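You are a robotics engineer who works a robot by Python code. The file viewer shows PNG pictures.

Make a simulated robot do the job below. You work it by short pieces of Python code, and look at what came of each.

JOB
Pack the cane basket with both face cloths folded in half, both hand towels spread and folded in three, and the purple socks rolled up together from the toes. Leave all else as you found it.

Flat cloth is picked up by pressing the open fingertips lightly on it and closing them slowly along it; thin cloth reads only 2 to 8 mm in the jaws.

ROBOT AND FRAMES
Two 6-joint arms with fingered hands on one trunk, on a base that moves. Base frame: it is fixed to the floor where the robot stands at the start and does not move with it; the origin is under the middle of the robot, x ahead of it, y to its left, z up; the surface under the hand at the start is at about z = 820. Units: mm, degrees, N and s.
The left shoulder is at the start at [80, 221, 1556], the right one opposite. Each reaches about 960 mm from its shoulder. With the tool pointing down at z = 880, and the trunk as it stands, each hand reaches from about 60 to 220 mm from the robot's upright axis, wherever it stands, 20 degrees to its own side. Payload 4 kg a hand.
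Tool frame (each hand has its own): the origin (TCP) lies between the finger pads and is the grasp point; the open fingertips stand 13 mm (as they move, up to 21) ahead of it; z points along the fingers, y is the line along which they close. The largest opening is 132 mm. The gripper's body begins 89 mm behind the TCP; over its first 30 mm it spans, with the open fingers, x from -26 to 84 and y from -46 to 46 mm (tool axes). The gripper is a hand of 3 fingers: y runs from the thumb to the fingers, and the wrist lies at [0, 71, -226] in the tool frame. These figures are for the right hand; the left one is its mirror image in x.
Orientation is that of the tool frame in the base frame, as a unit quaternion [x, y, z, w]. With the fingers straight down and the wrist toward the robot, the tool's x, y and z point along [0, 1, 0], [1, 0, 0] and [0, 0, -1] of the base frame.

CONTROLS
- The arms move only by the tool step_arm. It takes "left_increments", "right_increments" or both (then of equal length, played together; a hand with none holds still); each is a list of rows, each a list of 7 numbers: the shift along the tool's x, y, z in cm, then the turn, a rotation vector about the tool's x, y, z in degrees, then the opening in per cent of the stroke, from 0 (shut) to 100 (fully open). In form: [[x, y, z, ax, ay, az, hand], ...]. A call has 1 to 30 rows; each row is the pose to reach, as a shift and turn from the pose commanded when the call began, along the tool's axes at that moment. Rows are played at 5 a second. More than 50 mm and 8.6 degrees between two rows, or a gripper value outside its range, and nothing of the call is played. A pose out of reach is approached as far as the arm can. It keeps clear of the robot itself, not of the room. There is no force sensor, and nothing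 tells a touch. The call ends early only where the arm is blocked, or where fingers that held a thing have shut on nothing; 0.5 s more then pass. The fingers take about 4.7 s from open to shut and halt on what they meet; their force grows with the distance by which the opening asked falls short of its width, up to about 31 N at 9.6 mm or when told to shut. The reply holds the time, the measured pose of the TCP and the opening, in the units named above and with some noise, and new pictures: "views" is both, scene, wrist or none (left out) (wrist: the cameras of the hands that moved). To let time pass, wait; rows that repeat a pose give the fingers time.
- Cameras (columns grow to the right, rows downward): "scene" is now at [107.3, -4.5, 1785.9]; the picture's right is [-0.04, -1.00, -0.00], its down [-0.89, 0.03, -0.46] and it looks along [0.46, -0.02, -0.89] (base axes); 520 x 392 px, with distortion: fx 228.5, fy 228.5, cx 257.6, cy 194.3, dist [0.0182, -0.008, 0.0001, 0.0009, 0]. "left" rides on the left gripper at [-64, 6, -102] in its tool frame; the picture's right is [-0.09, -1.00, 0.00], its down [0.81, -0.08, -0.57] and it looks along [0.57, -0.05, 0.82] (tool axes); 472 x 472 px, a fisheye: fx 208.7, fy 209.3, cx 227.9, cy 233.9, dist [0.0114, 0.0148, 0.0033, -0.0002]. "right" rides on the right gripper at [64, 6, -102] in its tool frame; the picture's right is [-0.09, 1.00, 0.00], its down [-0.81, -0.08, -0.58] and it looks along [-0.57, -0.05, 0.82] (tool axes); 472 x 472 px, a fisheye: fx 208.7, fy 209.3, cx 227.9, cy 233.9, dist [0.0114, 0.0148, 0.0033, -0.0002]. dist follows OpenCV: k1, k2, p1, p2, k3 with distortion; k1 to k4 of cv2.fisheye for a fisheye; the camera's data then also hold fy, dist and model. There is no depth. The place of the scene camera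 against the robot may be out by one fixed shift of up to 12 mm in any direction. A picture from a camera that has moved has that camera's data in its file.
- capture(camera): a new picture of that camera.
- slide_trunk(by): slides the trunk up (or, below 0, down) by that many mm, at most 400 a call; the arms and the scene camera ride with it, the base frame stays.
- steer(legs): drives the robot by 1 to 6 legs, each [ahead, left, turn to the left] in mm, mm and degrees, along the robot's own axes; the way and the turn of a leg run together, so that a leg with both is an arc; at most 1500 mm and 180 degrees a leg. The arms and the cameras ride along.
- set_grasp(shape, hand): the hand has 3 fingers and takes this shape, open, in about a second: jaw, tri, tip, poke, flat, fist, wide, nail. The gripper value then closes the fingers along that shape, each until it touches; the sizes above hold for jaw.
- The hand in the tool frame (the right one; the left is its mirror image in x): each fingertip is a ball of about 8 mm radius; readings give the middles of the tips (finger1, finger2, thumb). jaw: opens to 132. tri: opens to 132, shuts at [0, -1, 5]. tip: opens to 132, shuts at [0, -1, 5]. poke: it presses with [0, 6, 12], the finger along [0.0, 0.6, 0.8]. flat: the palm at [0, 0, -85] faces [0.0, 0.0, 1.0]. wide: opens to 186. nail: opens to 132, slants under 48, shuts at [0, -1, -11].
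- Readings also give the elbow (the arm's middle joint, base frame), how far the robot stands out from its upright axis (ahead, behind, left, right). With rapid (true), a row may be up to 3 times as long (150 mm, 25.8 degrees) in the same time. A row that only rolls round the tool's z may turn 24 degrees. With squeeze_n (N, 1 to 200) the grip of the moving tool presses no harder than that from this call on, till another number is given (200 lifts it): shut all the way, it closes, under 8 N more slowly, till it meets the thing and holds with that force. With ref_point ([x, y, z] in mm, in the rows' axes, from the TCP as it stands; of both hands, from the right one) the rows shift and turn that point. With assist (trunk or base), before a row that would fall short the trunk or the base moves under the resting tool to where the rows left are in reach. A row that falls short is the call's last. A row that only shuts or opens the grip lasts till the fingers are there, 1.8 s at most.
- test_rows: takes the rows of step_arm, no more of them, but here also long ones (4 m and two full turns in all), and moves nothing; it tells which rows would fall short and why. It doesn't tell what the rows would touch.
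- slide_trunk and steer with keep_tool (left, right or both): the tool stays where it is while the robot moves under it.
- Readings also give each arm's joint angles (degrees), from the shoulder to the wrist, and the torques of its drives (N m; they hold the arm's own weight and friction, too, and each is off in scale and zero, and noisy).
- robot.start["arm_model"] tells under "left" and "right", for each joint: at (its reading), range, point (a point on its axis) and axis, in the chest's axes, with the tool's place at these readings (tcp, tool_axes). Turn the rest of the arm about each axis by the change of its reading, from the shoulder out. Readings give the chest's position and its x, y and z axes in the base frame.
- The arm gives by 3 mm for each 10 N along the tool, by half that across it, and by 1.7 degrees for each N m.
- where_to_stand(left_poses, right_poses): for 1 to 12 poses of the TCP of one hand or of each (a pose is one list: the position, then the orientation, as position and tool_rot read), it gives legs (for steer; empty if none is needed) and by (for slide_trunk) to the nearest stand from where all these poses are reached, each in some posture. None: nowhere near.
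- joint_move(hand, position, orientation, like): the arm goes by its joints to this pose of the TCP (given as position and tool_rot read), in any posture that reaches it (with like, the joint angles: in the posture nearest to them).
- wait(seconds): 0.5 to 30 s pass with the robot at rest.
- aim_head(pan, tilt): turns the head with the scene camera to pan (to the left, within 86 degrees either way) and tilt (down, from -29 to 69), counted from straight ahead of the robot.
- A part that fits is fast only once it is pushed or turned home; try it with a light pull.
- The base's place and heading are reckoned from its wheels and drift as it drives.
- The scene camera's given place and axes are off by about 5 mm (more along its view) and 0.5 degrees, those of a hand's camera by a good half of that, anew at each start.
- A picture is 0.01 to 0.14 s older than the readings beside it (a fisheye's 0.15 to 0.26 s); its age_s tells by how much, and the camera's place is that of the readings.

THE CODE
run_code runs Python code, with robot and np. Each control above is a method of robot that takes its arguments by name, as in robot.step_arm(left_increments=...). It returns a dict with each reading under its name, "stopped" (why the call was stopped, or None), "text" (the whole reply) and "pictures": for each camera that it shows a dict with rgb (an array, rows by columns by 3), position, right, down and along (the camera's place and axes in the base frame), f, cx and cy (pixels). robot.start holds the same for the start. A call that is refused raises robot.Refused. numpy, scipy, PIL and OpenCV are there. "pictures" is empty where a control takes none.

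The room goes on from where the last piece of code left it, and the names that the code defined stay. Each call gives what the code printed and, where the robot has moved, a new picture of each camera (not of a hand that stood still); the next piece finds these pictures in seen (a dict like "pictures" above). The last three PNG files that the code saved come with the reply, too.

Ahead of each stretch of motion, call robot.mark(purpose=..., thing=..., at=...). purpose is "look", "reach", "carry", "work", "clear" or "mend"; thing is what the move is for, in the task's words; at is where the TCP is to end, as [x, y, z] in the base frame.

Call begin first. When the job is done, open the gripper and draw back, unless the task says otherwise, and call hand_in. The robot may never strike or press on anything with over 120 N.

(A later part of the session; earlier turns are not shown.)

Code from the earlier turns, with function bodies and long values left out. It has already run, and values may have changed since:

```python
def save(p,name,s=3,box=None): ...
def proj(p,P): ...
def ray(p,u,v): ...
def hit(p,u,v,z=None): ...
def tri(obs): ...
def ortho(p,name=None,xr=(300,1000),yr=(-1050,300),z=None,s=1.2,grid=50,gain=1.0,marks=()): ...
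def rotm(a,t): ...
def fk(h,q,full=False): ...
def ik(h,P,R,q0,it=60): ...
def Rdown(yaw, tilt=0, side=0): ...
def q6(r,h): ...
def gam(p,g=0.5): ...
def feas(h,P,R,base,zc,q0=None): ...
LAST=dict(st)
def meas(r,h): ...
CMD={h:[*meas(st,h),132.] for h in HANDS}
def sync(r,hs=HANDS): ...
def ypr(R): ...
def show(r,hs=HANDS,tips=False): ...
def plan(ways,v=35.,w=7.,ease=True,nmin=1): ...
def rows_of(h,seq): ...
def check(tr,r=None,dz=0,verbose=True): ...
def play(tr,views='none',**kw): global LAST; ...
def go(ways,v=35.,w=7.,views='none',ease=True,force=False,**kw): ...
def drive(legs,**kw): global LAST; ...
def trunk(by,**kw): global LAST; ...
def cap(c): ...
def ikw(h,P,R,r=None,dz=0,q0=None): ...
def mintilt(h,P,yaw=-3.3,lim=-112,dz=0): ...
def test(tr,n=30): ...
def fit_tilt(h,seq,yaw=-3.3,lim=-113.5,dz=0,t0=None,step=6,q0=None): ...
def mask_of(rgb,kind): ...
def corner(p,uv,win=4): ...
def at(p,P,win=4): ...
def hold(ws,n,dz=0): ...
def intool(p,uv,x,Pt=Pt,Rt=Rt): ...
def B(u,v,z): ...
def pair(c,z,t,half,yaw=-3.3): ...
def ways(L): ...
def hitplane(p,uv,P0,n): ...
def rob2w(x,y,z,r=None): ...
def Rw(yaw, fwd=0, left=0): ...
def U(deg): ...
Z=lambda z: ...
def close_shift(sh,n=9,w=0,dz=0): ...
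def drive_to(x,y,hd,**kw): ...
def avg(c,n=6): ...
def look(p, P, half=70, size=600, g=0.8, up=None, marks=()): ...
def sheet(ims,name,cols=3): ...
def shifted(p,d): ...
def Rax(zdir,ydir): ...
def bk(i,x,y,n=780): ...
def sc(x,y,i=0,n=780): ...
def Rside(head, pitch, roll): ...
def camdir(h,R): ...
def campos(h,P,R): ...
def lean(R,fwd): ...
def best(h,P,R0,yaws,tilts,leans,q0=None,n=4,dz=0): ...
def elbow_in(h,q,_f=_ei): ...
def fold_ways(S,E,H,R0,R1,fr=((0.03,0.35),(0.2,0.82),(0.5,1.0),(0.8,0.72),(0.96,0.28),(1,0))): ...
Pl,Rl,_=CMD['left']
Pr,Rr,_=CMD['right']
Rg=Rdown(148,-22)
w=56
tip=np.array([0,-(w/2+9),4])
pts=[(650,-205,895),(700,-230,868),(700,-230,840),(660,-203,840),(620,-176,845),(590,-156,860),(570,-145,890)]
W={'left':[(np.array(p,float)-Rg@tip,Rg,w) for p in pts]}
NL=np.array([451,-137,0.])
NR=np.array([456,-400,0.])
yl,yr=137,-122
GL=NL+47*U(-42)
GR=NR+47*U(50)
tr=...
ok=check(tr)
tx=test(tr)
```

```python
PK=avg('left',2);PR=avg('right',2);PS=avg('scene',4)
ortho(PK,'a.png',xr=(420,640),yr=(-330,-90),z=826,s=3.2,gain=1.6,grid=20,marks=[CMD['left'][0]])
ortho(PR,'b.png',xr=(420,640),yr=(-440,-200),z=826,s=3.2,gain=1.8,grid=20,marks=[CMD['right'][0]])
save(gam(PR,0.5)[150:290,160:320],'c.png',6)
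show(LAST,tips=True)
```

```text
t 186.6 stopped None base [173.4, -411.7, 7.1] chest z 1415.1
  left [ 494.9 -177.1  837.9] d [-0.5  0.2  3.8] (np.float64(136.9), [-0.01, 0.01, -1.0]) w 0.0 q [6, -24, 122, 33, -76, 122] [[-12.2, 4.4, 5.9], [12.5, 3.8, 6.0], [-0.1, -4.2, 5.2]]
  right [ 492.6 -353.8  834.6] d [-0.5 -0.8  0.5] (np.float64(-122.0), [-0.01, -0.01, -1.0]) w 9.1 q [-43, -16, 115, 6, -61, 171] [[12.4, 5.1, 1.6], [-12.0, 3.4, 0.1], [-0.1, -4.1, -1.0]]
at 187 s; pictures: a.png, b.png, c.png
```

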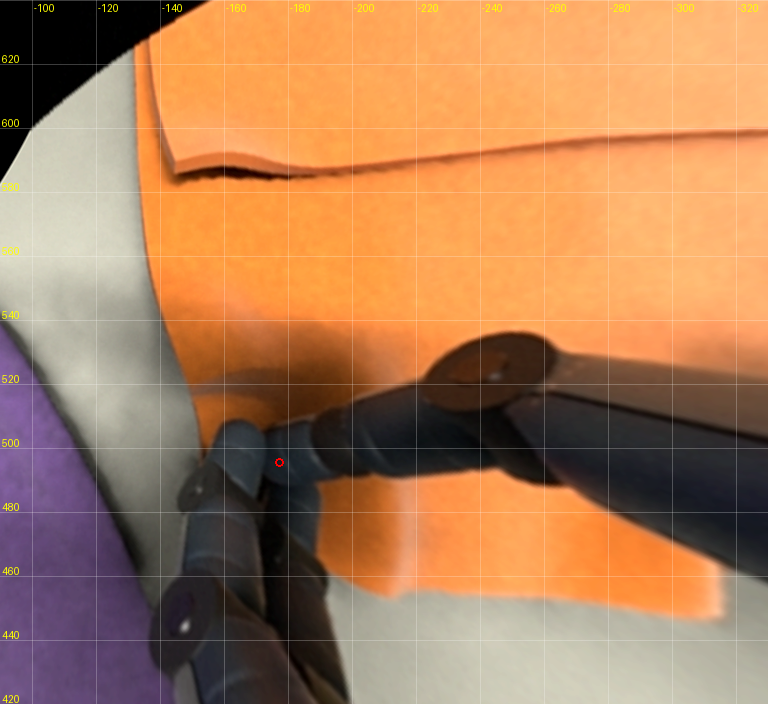

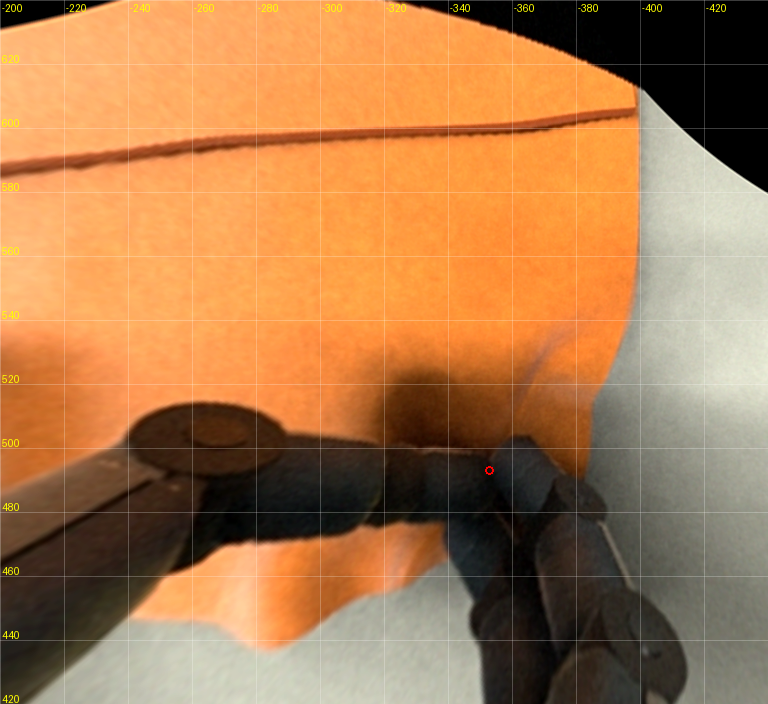

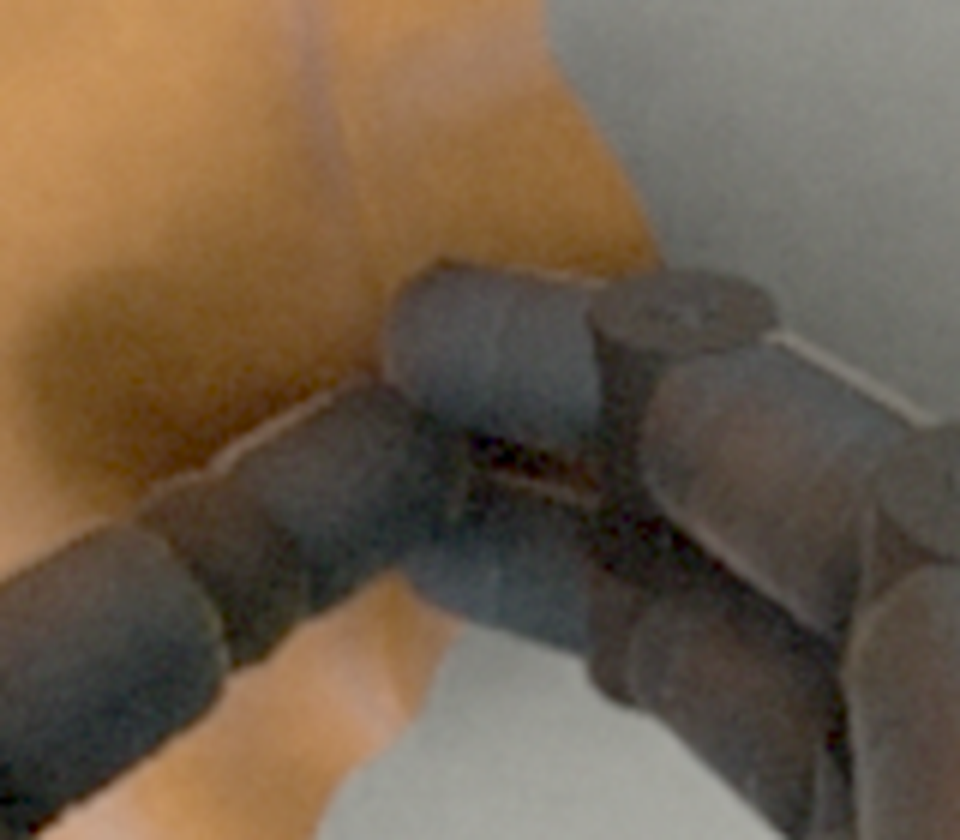

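```python
robot.mark(purpose='mend',thing='orange hand towel',at=[466,-187,835])
GL=np.array([466,-187,0.]);GR=np.array([470,-350,0.]);yl,yr=98,-90
Pl,Rl,_=CMD['left'];Pr,Rr,_=CMD['right']
tr=plan({'left':[(Pl+Z(5),Rl,14),(Pl+Z(18),Rdown(128,-1),24),(GL+Z(850),Rdown(yl,-2),52)],'right':[(Pr+Z(5),Rr,16),(Pr+Z(18),Rdown(-115,-1),26),(GR+Z(850),Rdown(yr,-2),52)]},v=10);ok=check(tr);tx=test(tr);print(tx[:200])
print([ikw(h,G+Z(833),Rdown(y,-2))[0].round() for h,G,y in (('left',GL,yl),('right',GR,yr))])
if ok and 'every row' in tx:
    r=play(tr);show(r,tips=True)
    PK=avg('left',2);PR=avg('right',2)
    ortho(PK,'a.png',xr=(420,640),yr=(-330,-90),z=825,s=3,gain=1.6,grid=20,marks=[GL]);ortho(PR,'b.png',xr=(420,640),yr=(-440,-200),z=825,s=3,gain=1.8,grid=20,marks=[GR])
```

```text
left rows 12 maxerr 0 at 11 qmin [6, -23, 120, 32, -102, 92] qmax [8, -20, 122, 39, -75, 122] maxdq 4.0
right rows 12 maxerr 0 at 10 qmin [-42, -16, 115, 6, -74, 136] qmax [-39, -15, 117, 26, -61, 170] maxdq 5.0
every row is in reach
left fingertips at the last pose, as now bent (base frame): [[478.0, -184.0, 845.0], [454.0, -187.0, 846.0], [466.0, -188.0, 847.0]]
right fingertips at the last pose, as now ben
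[array([   7.,  -21.,  119.,   38., -100.,   90.]), array([-40., -15., 114.,  26., -71., 135.])]
t 195.4 stopped None base [173.4, -411.7, 7.1] chest z 1414.9
  left [ 465.8 -186.9  850.5] d [-0.2  0.1  0.5] (np.float64(98.2), [-0.0, 0.04, -1.0]) w 51.6 q [7, -22, 123, 39, -102, 92] [[-12.3, 33.3, 6.1], [12.3, 34.3, 6.3], [-0.1, -35.2, 3.2]]
  right [ 470.3 -351.1  849.4] d [ 0.3 -1.1 -0.6] (np.float64(-89.9), [0.0, -0.04, -1.0]) w 51.7 q [-41, -15, 117, 26, -74, 136] [[12.8, 34.1, 4.4], [-12.5, 33.4, 4.9], [-0.4, -34.8, 4.3]]
at 195 s; pictures: scene, right, left, a.png, b.png
```

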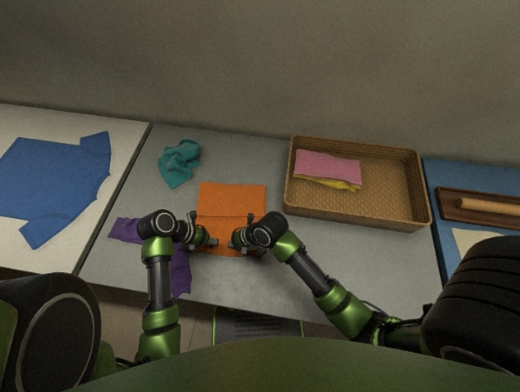

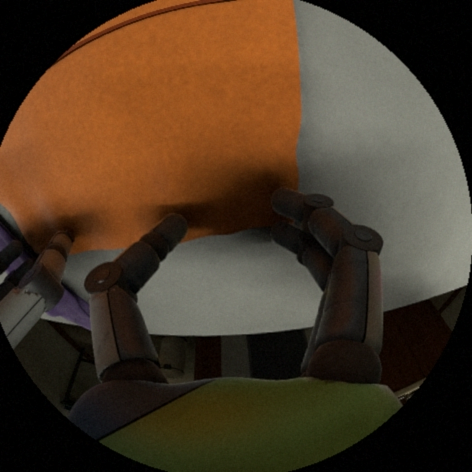

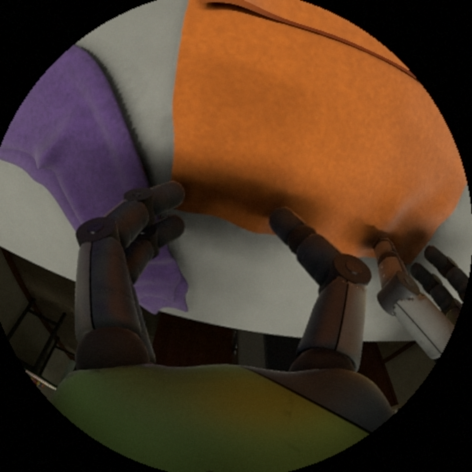

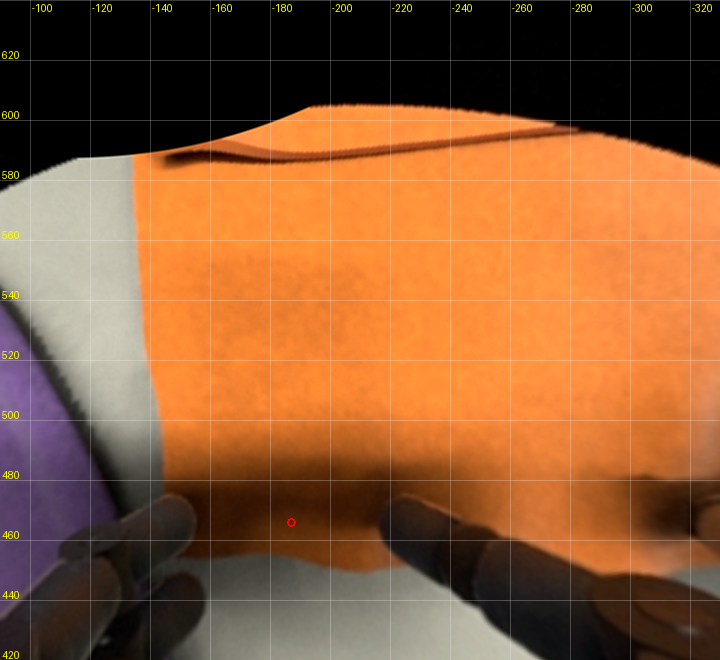

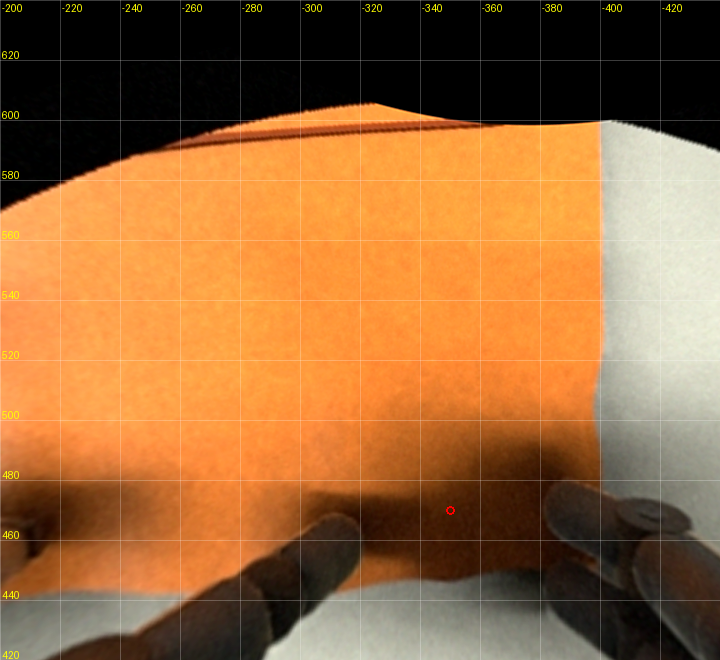

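```python
def lvl(h,bias=0.5):
    f=np.array(LAST[h+'_fingertips']);dz=f[:2,2].mean()-f[2,2]+bias;dy=f[:2,1].mean()-f[2,1]
    t=-np.degrees(np.arctan2(dz,dy));return t,(f[:2,2].mean()+f[2,2])/2+8
GL=np.array([468,-190,0.]);GR=np.array([465,-352,0.])
W={}
for h,G,y in (('left',GL,yl),('right',GR,yr)):
    t,ext=lvl(h);print(h,t,ext);W[h]=[(G+Z(824.5+ext+4),Rdown(y,t),52),(G+Z(824.5+ext-4),Rdown(y,t),52)]
r=go(W,v=[6,4]);show(r,tips=True)
r=play(close_shift({'left':-14*U(yl),'right':-14*U(yr)},n=13,dz=-0.5));show(r,tips=True)
save(np.hstack([gam(cap('left'),0.6)[60:330,90:380],gam(cap('right'),0.6)[60:330,90:380]]),'a.png',2.7);ortho(avg('scene',3),'b.png',xr=(400,850),yr=(-480,-50),z=828,s=1.6,gain=1.3)
```

```text
left -2.9038188650962757 12.7
right -0.7104145415620848 12.475
t 196.9 stopped None base [173.4, -411.7, 7.1] chest z 1415.3
  left [ 467.6 -190.4  837.4] d [-0.4 -0.4  4.2] (np.float64(98.0), [-0.0, 0.04, -1.0]) w 51.4 q [6, -22, 120, 38, -100, 91] [[-12.3, 33.3, 6.1], [12.3, 34.3, 6.3], [0.8, -34.5, 4.9]]
  right [ 465.1 -352.7  837. ] d [ 0.1 -0.7  4. ] (np.float64(-89.8), [0.0, -0.01, -1.0]) w 51.6 q [-40, -17, 116, 27, -70, 135] [[12.1, 32.9, 5.1], [-12.5, 33.4, 4.9], [-0.4, -34.8, 4.3]]
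t 200.2 stopped None base [173.4, -411.7, 7.1] chest z 1414.9
  left [ 469.5 -203.4  834.2] d [-0.4  0.5  1.5] (np.float64(98.2), [0.0, 0.05, -1.0]) w 7.4 q [2, -22, 120, 37, -97, 94] [[-12.2, 8.4, 2.8], [12.0, 2.1, 0.6], [-0.6, -1.0, -2.2]]
  right [ 465.4 -339.1  834.5] d [ 0.4 -1.1  2. ] (np.float64(-89.9), [0.0, -0.02, -1.0]) w 13.8 q [-42, -15, 114, 26, -70, 137] [[12.6, 9.4, 2.3], [-11.9, 10.1, 2.9], [0.6, -7.4, -0.6]]
at 200 s; pictures: scene, right, left, a.png, b.png
```

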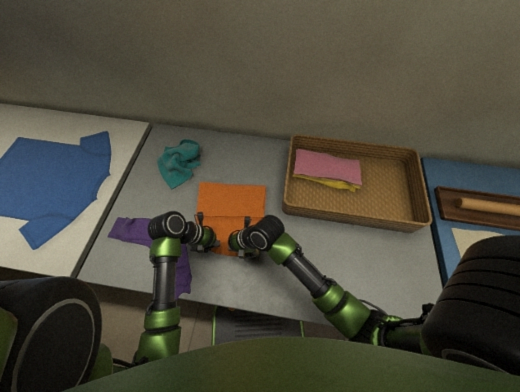

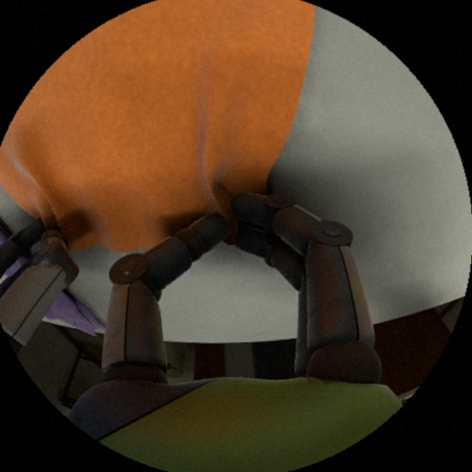

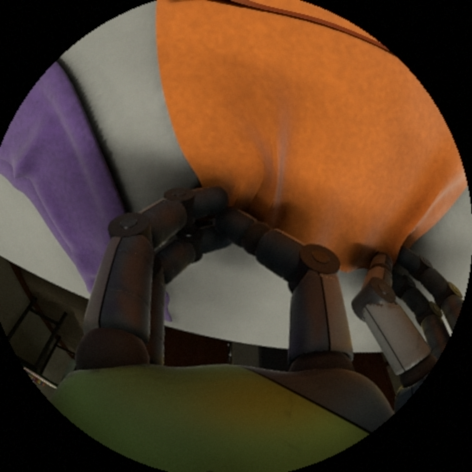

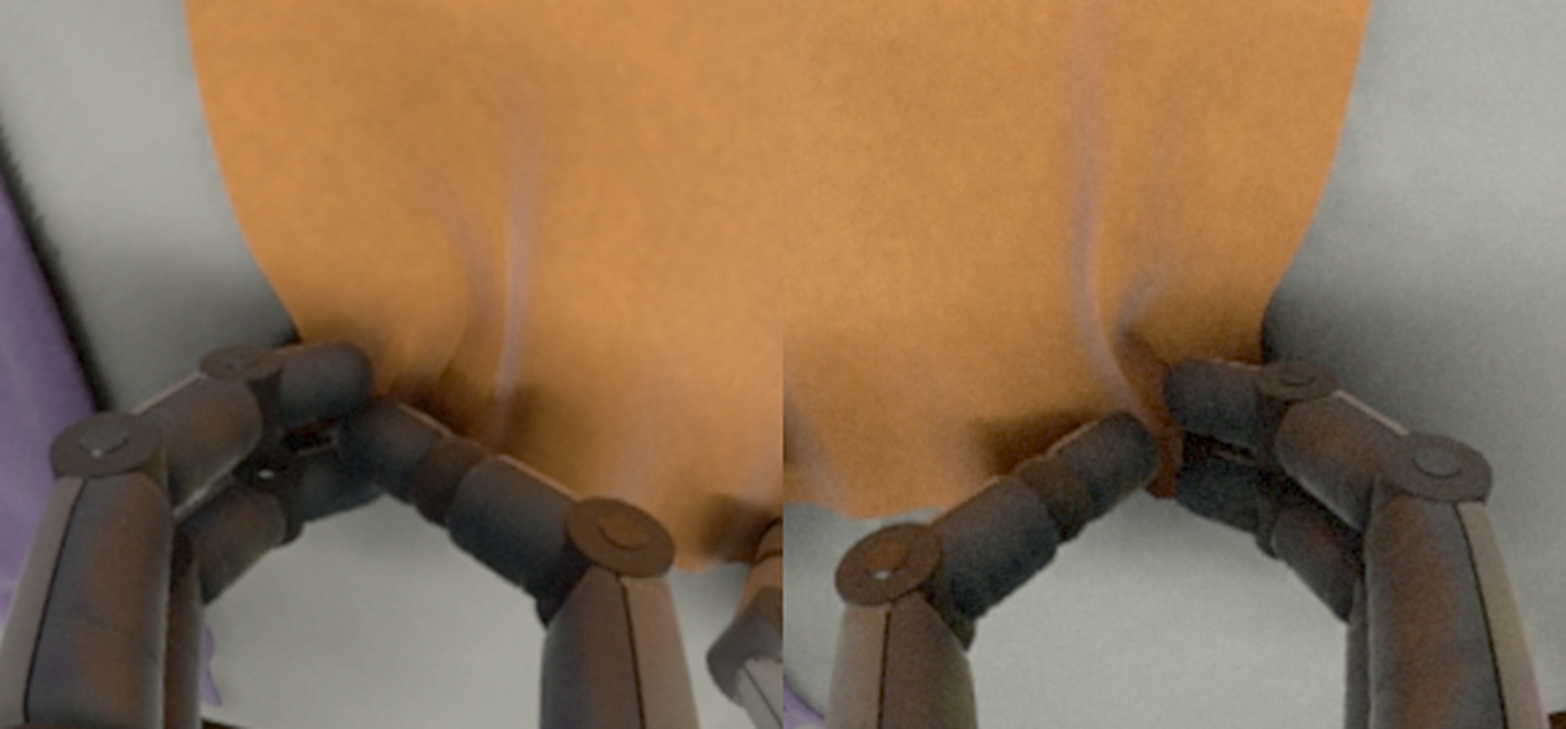

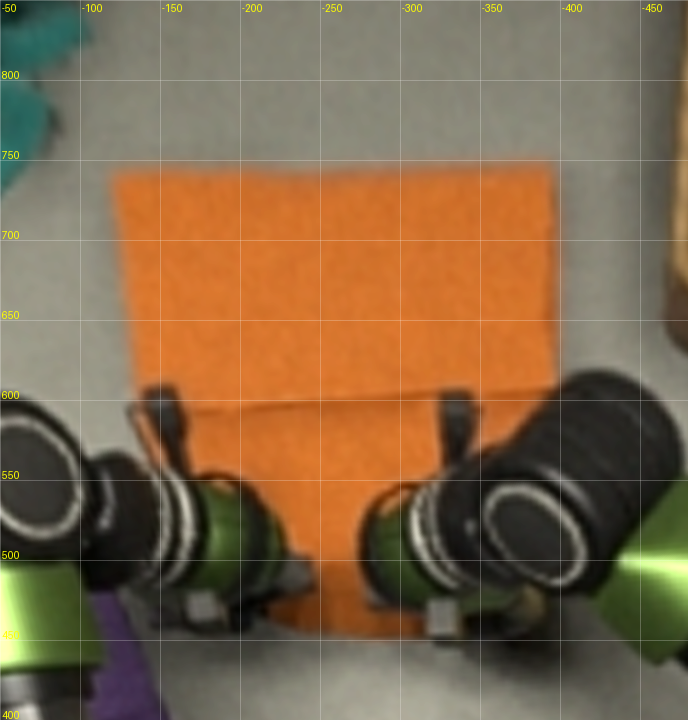

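```python
EL=np.array([700,-186,858.]);ER=np.array([705,-336,858.])
W={'left':fold_ways(CMD['left'][0],EL,78,CMD['left'][1],lean(Rdown(104,6),-28)),'right':fold_ways(CMD['right'][0],ER,78,CMD['right'][1],lean(Rdown(-92,6),-28))}
for i in range(3):
    for h,y in (('left',104),('right',-92)):
        f=(0.03,0.2,0.5)[i];W[h][i]=(W[h][i][0]+np.array([0,(5 if h=='left' else -5)*(1-f),0]),lean(Rdown(y,(3,8,10)[i]),(-1,-6,-14)[i]))
tr=plan(W,v=[12,18,20,20,16,12]);ok=check(tr);tx=test(tr);print(tx[:300])
if ok and 'every row' in tx:
    robot.mark(purpose='work',thing='orange hand towel',at=EL.tolist())
    try: r=play(tr);show(r,tips=True)
    except RuntimeError as e: print(e)
    save(np.hstack([gam(cap('left'),0.65),gam(cap('right'),0.65)]),'a.png',1.6);ortho(avg('scene',3),'b.png',xr=(400,850),yr=(-480,-50),z=832,s=1.6,gain=1.3)
```

```text
left rows 20 maxerr 0 at 1 qmin [2, -21, 56, 38, -114, 95] qmax [9, 31, 122, 52, -97, 119] maxdq 7.0
right rows 20 maxerr 0 at 2 qmin [-41, -16, 55, 27, -96, 122] qmax [-13, 30, 119, 51, -70, 136] maxdq 7.0
every row is in reach
left fingertips at the last pose, as now bent (base frame): [[707.0, -176.0, 850.0], [689.0, -187.0, 863.0], [702.0, -188.0, 860.0]]
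right fingertips at the last pose, as now bent (base frame): [[714.0, -346.0, 849.0], [692.0, -345.0, 860.0], [706.0, -329.0, 858.0]]
t 204.7 stopped None base [173.4, -411.7, 7.1] chest z 1415.0
  left [ 700.1 -185.9  858.4] d [0.1 0.1 0.4] (np.float64(105.2), [-0.44, -0.1, -0.89]) w 6.8 q [2, 30, 59, 43, -105, 112] [[-11.7, 6.6, 3.3], [12.0, 2.1, 0.6], [-0.7, -1.0, -1.2]]
  right [ 705.7 -336.5  858.1] d [ 0.7 -0.5  0.1] (np.float64(-94.4), [-0.46, 0.1, -0.88]) w 13.1 q [-13, 29, 59, 51, -91, 123] [[12.6, 9.4, 2.3], [-12.2, 7.9, 2.0], [0.6, -7.4, -0.6]]
at 205 s; pictures: scene, right, left, a.png, b.png
```

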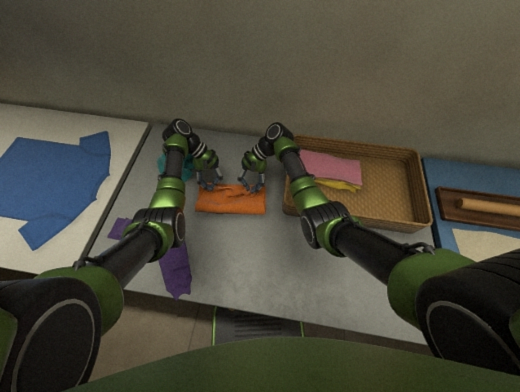

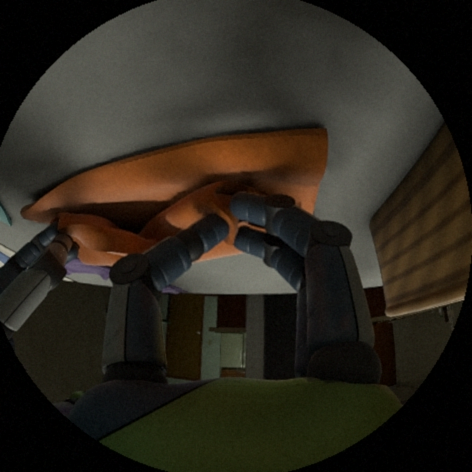

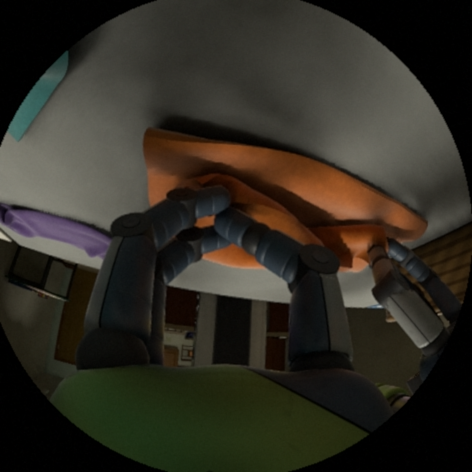

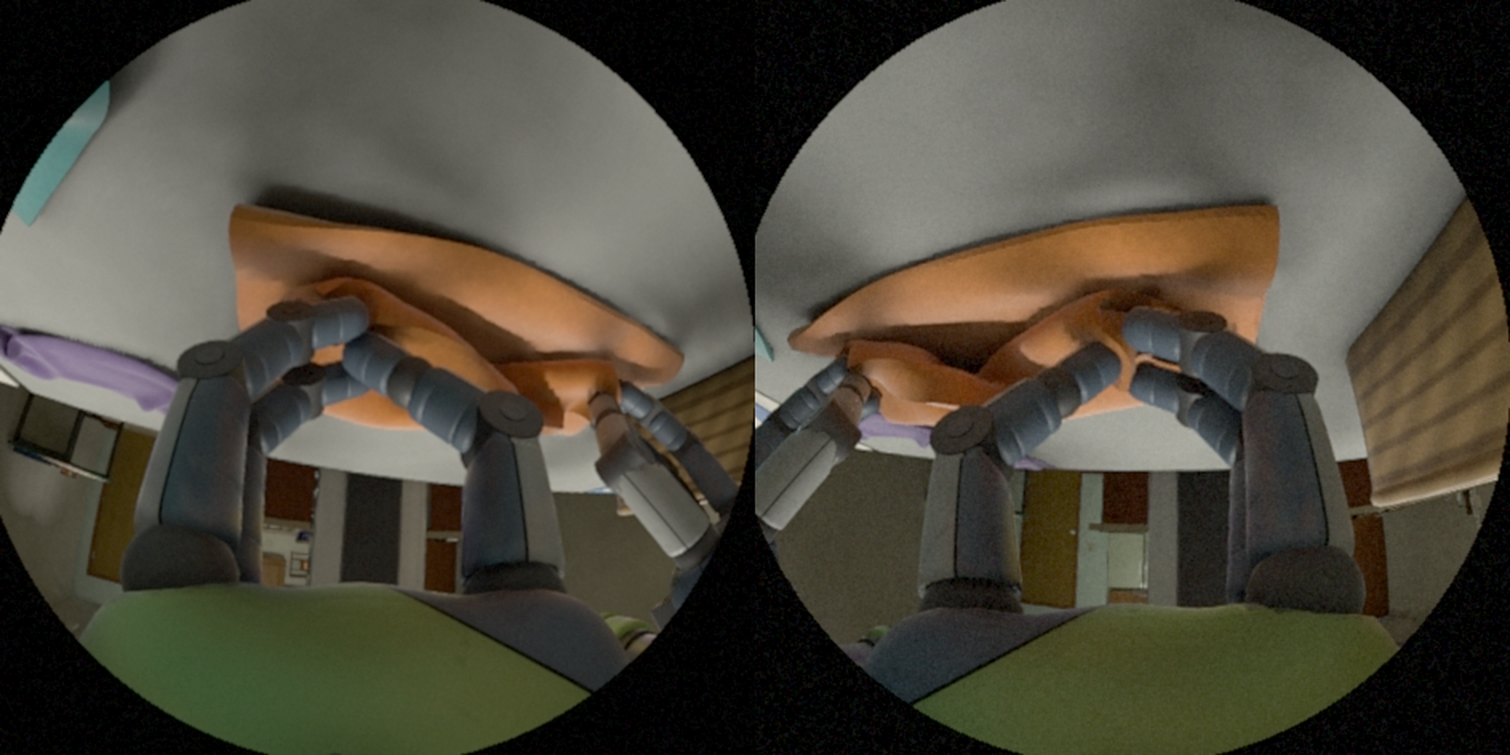

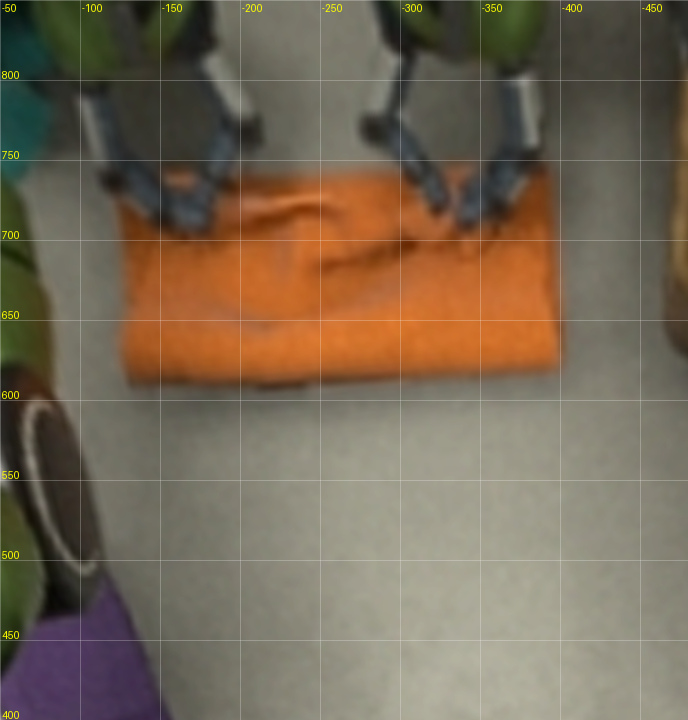

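```python
robot.mark(purpose='clear',thing='orange hand towel',at=[735,-170,915])
Pl,Rl,_=CMD['left'];Pr,Rr,_=CMD['right']
W={}
for h,P,R,y,s in (('left',Pl,Rl,104,1),('right',Pr,Rr,-92,-1)):
    W[h]=[(P,R,12),(P+[2,8*s,0],R,40),(P+[25,14*s,-1],lean(Rdown(y,4),-20),48),(P+[48,16*s,10],lean(Rdown(y,2),-12),48),(P+[40,16*s,58],lean(Rdown(y+6*s,4),-2),52)]
tr=plan(W,v=[8,6,9,12,18]);ok=check(tr);tx=test(tr);print(tx[:200])
if ok and 'every row' in tx:
    r=play(tr);show(r)
    PS=avg('scene',4);PR=avg('right',2);PK=avg('left',2)
    ortho(PS,'a.png',xr=(520,820),yr=(-480,-50),z=836,s=2.2,gain=1.3)
    ortho(PK,'b.png',xr=(520,820),yr=(-480,-50),z=836,s=2.2,gain=1.5);ortho(PR,'c.png',xr=(520,820),yr=(-480,-50),z=836,s=2.2,gain=1.5)
```

```text
left rows 17 maxerr 0 at 10 qmin [2, 20, 56, 41, -105, 104] qmax [4, 31, 87, 43, -97, 112] maxdq 7.0
right rows 17 maxerr 0 at 10 qmin [-15, 19, 57, 38, -91, 117] qmax [-12, 30, 88, 51, -84, 124] maxdq 7.0
every row is in reach
left fingertips at the last pose, as now bent (base frame): [[749.0, -159.0, 912.0], [728.0, -172.0, 915.0], [740.0, -171.0, 918.0]]
right fingertips at the last pose, as now ben
t 209.3 stopped None base [173.4, -411.7, 7.1] chest z 1414.9
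  left [ 740.  -169.8  916.2] d [-0.   0.2  0.2] (np.float64(109.9), [-0.01, -0.07, -1.0]) w 50.2 q [4, 20, 88, 44, -98, 110] 
  right [ 745.2 -352.4  915.5] d [ 0.2 -0.4 -0.5] (np.float64(-98.2), [-0.03, 0.07, -1.0]) w 51.7 q [-15, 19, 89, 38, -85, 125]
at 209 s; pictures: scene, right, left, a.png, b.png, c.png
```

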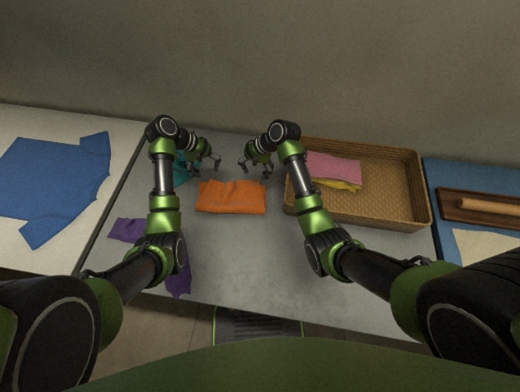

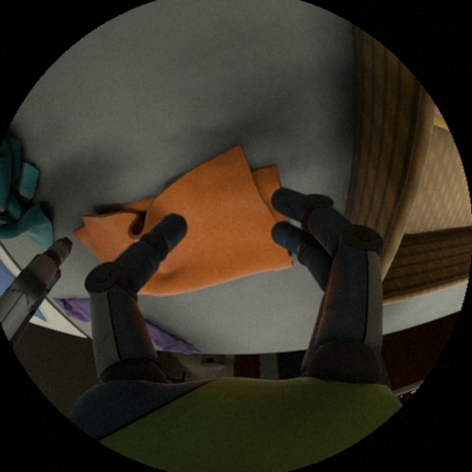

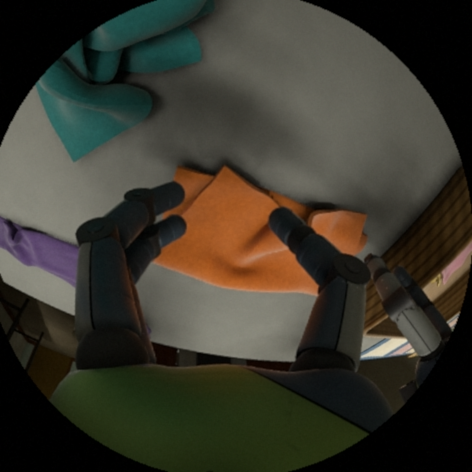

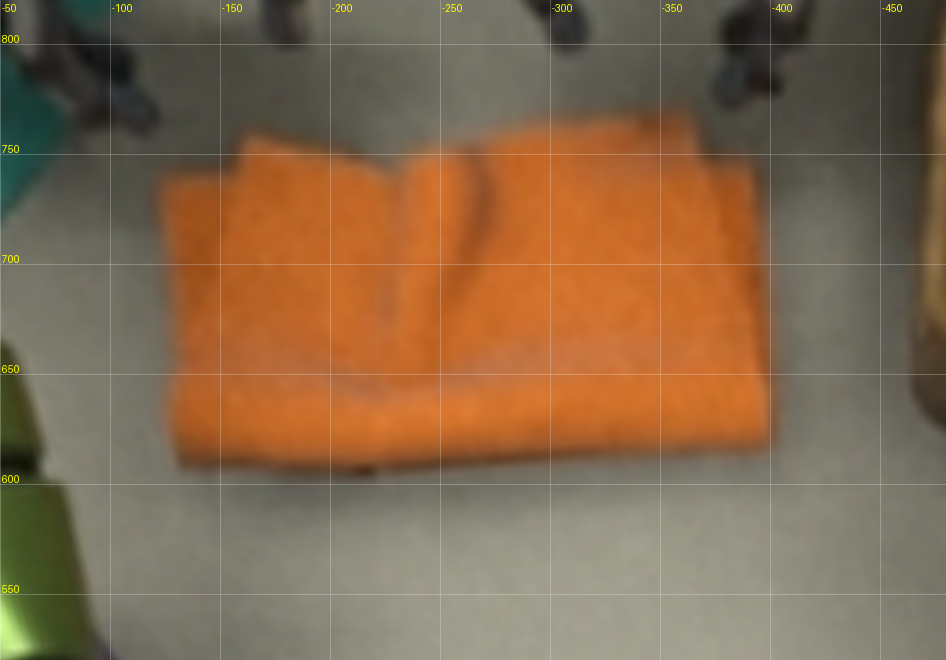

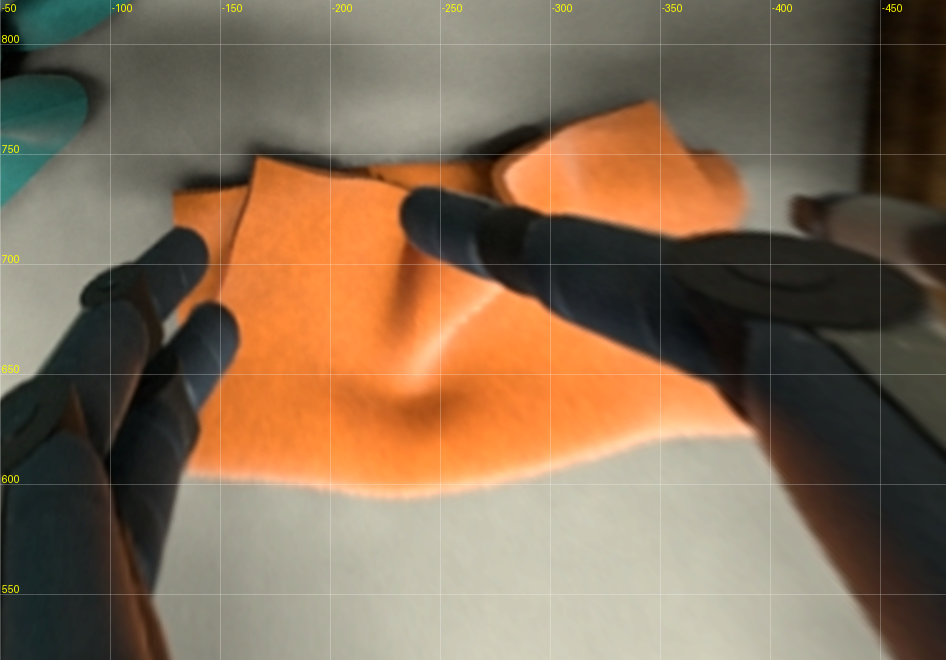

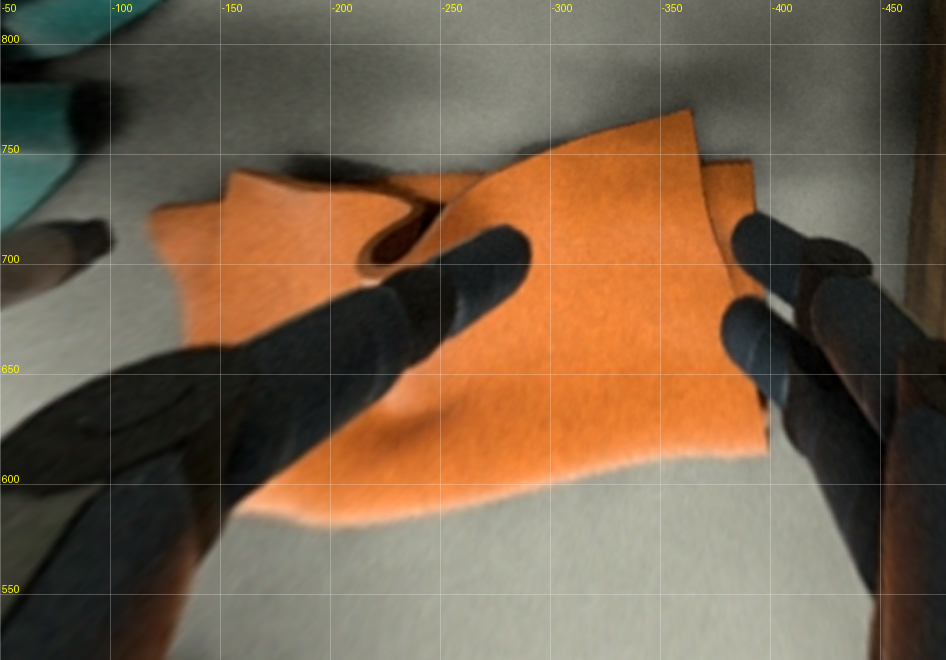

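```python
robot.mark(purpose='work',thing='orange hand towel',at=[703,-152,844])
W={}
for h,S,E,y in (('left',[718,-186],[704,-152],110),('right',[726,-336],[708,-371],-104)):
    R=Rdown(y,-1);S=np.r_[S,0.];E=np.r_[E,0.]
    W[h]=[(S+Z(866),R,14),(S+Z(850),R,14),(S+Z(844.5),R,14),(S+(E-S)*0.1+Z(844.2),R,14),(E+Z(844.2),R,14)]
tr=plan(W,v=[18,10,4,3,6]);ok=check(tr);tx=test(tr);print(tx[:100])
if ok and 'every row' in tx:
    r=play(tr);show(r)
    PS=avg('scene',4);PR=avg('right',2);PK=avg('left',2)
    ortho(PS,'a.png',xr=(520,820),yr=(-480,-50),z=836,s=2.2,gain=1.3)
    save(np.hstack([gam(PK,0.65),gam(PR,0.65)]),'b.png',1.6)
```

```text
left rows 19 maxerr 0 at 8 qmin [0, 13, 84, 38, -97, 102] qmax [4, 19, 89, 43, -88, 109] maxdq 2.0
right rows 19 maxerr 0 at 8 qmin [-20, 11, 81, 30, -84, 125] qmax [-15, 19, 88, 38, -72, 130] maxdq 2.0
every row is in reach
left fingertips at the last pose, as now bent (base frame): [[704.0, -116.0, 8
t 213.8 stopped None base [173.4, -411.7, 7.1] chest z 1415.0
  left [ 703.7 -152.   845.1] d [-0.3  0.   0.9] (np.float64(109.8), [-0.0, 0.02, -1.0]) w 13.1 q [5, 12, 87, 39, -92, 102] 
  right [ 709.5 -370.5  845.2] d [1.5 0.5 1. ] (np.float64(-104.1), [0.0, -0.02, -1.0]) w 13.9 q [-17, 11, 89, 30, -75, 127]
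at 214 s; pictures: scene, right, left, a.png, b.png
```

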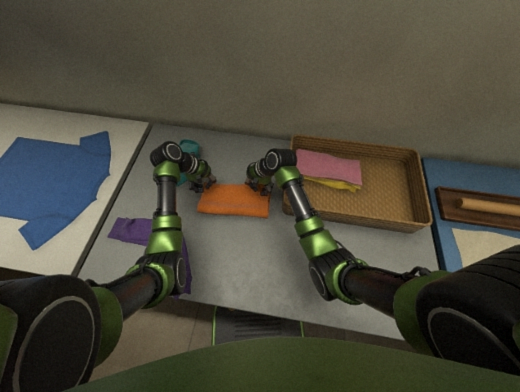

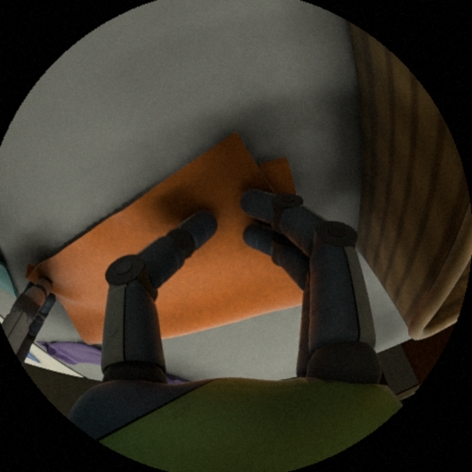

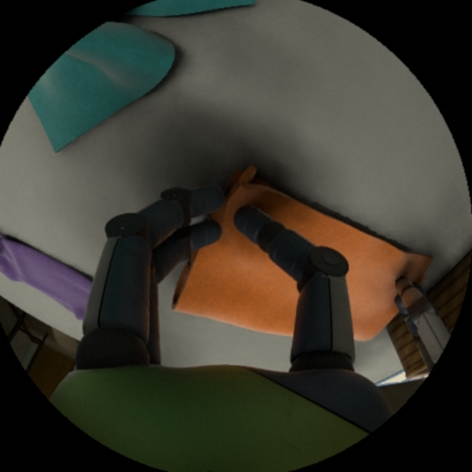

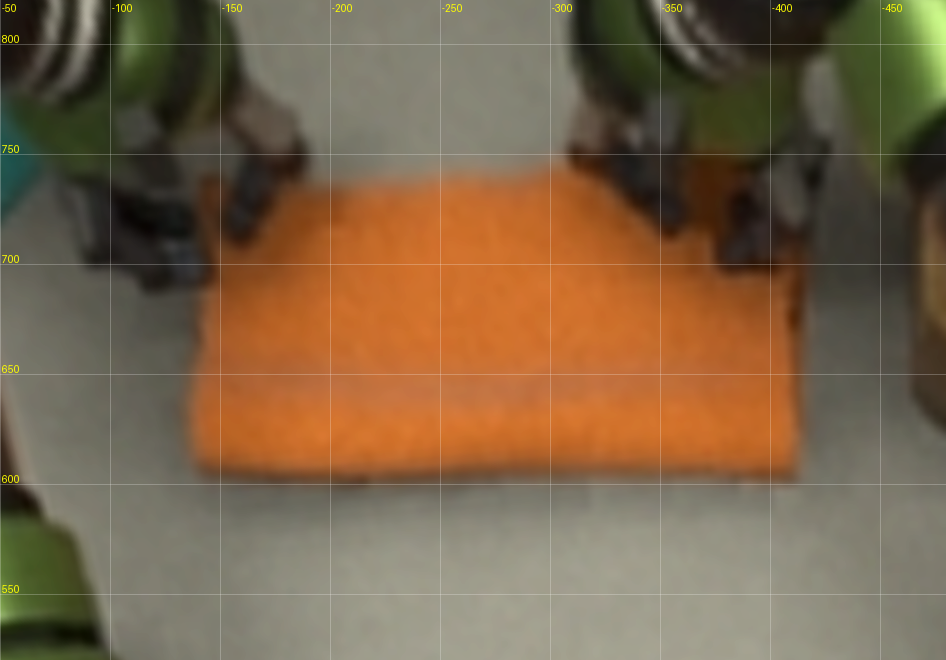

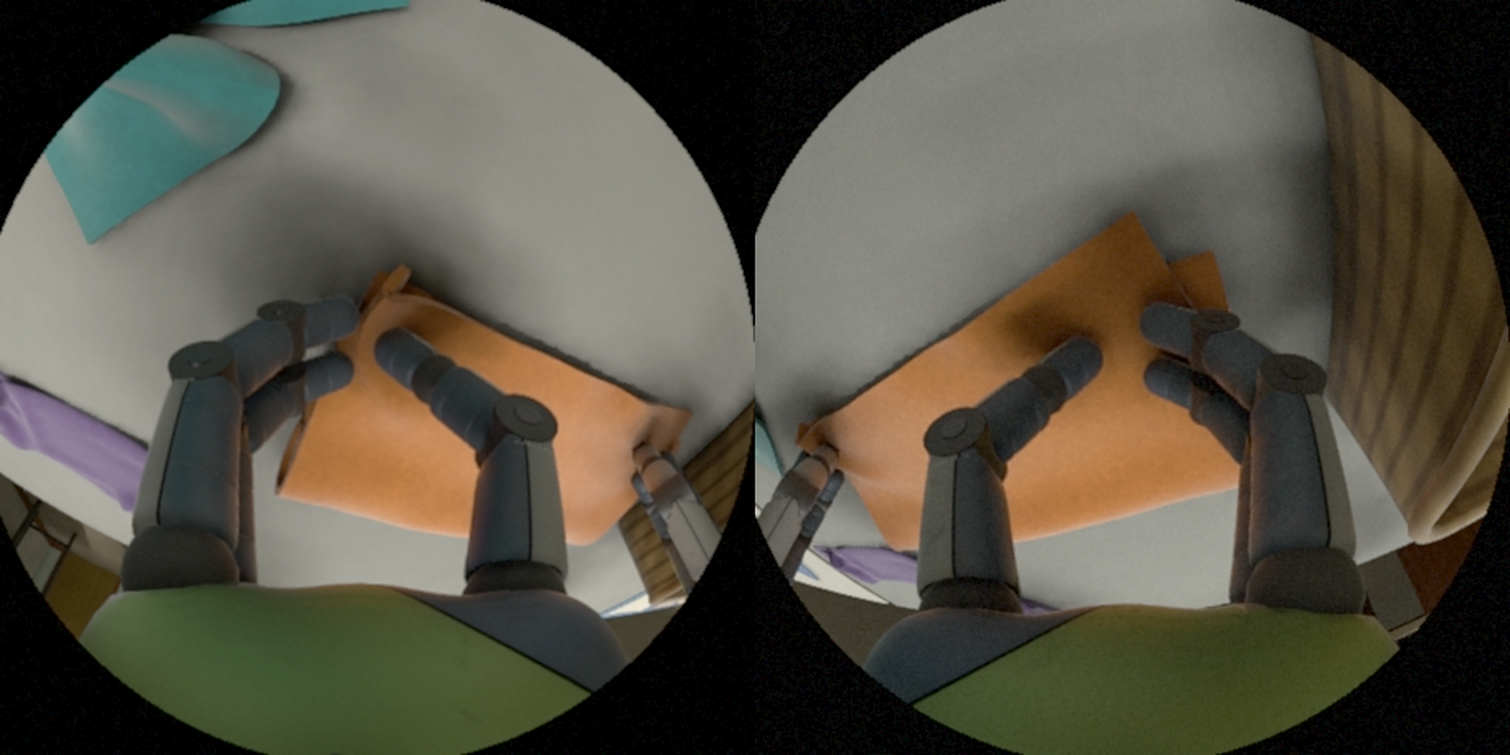

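```python
robot.mark(purpose='reach',thing='orange hand towel',at=[668,-162,840])
Pl,Rl,_=CMD['left'];Pr,Rr,_=CMD['right']
r=go({'left':[(Pl+Z(16),Rl,20),([668,-160,880],Rdown(94,9),52)],'right':[(Pr+Z(16),Rr,20),([668,-392,880],Rdown(-90,9),52)]},v=12);show(r,tips=True)
PS=avg('scene',4);PR=avg('right',2);PK=avg('left',2)
ortho(PS,'a.png',xr=(560,800),yr=(-460,-90),z=834,s=2.5,gain=1.3)
ortho(PK,'b.png',xr=(560,800),yr=(-460,-90),z=832,s=2.5,gain=1.5);ortho(PR,'c.png',xr=(560,800),yr=(-460,-90),z=832,s=2.5,gain=1.5)
for z in (975,855):
    print(best('left',[702,-570,z],Rdown(87,5),(80,87,95,105),(0,10,20),(-10,0,10),n=2));print(best('right',[690,-745,z],Rdown(-93,15),(-93,-105,-120),(0,15,30),(-10,0,10),n=2))
```

```text
t 216.1 stopped None base [173.4, -411.7, 7.1] chest z 1414.9
  left [ 668.4 -159.5  880.4] d [0.4 0.5 0.4] (np.float64(94.1), [0.01, -0.16, -0.99]) w 51.4 q [10, 11, 92, 51, -108, 92] [[-12.3, 33.4, 4.2], [11.6, 33.8, 5.2], [-0.3, -35.1, 5.0]]
  right [ 668.8 -392.6  880.1] d [ 0.8 -0.6  0.1] (np.float64(-90.1), [0.0, 0.16, -0.99]) w 52.0 q [-11, 4, 100, 46, -87, 112] [[11.7, 34.6, 5.4], [-12.4, 33.5, 4.0], [-0.3, -34.7, 5.0]]
[(5, 87, 0, 0, [-40, 34, 75, 34, -87, 125]), (5, 87, 10, 0, [-37, 30, 78, 43, -83, 122])]
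[(27, -120, 15, 0, [41, 9, 108, 59, -108, 111]), (29, -120, 15, 10, [44, 5, 111, 63, -104, 102])]
[(5, 87, 0, 0, [-40, 33, 57, 36, -71, 114]), (5, 87, 10, 0, [-37, 29, 60, 47, -69, 108])]
[(12, -105, 15, 0, [40, 11, 85, 55, -108, 85]), (16, -105, 15, -10, [38, 16, 79, 52, -111, 92])]
at 216 s; pictures: scene, right, left, a.png, b.png, c.png
```

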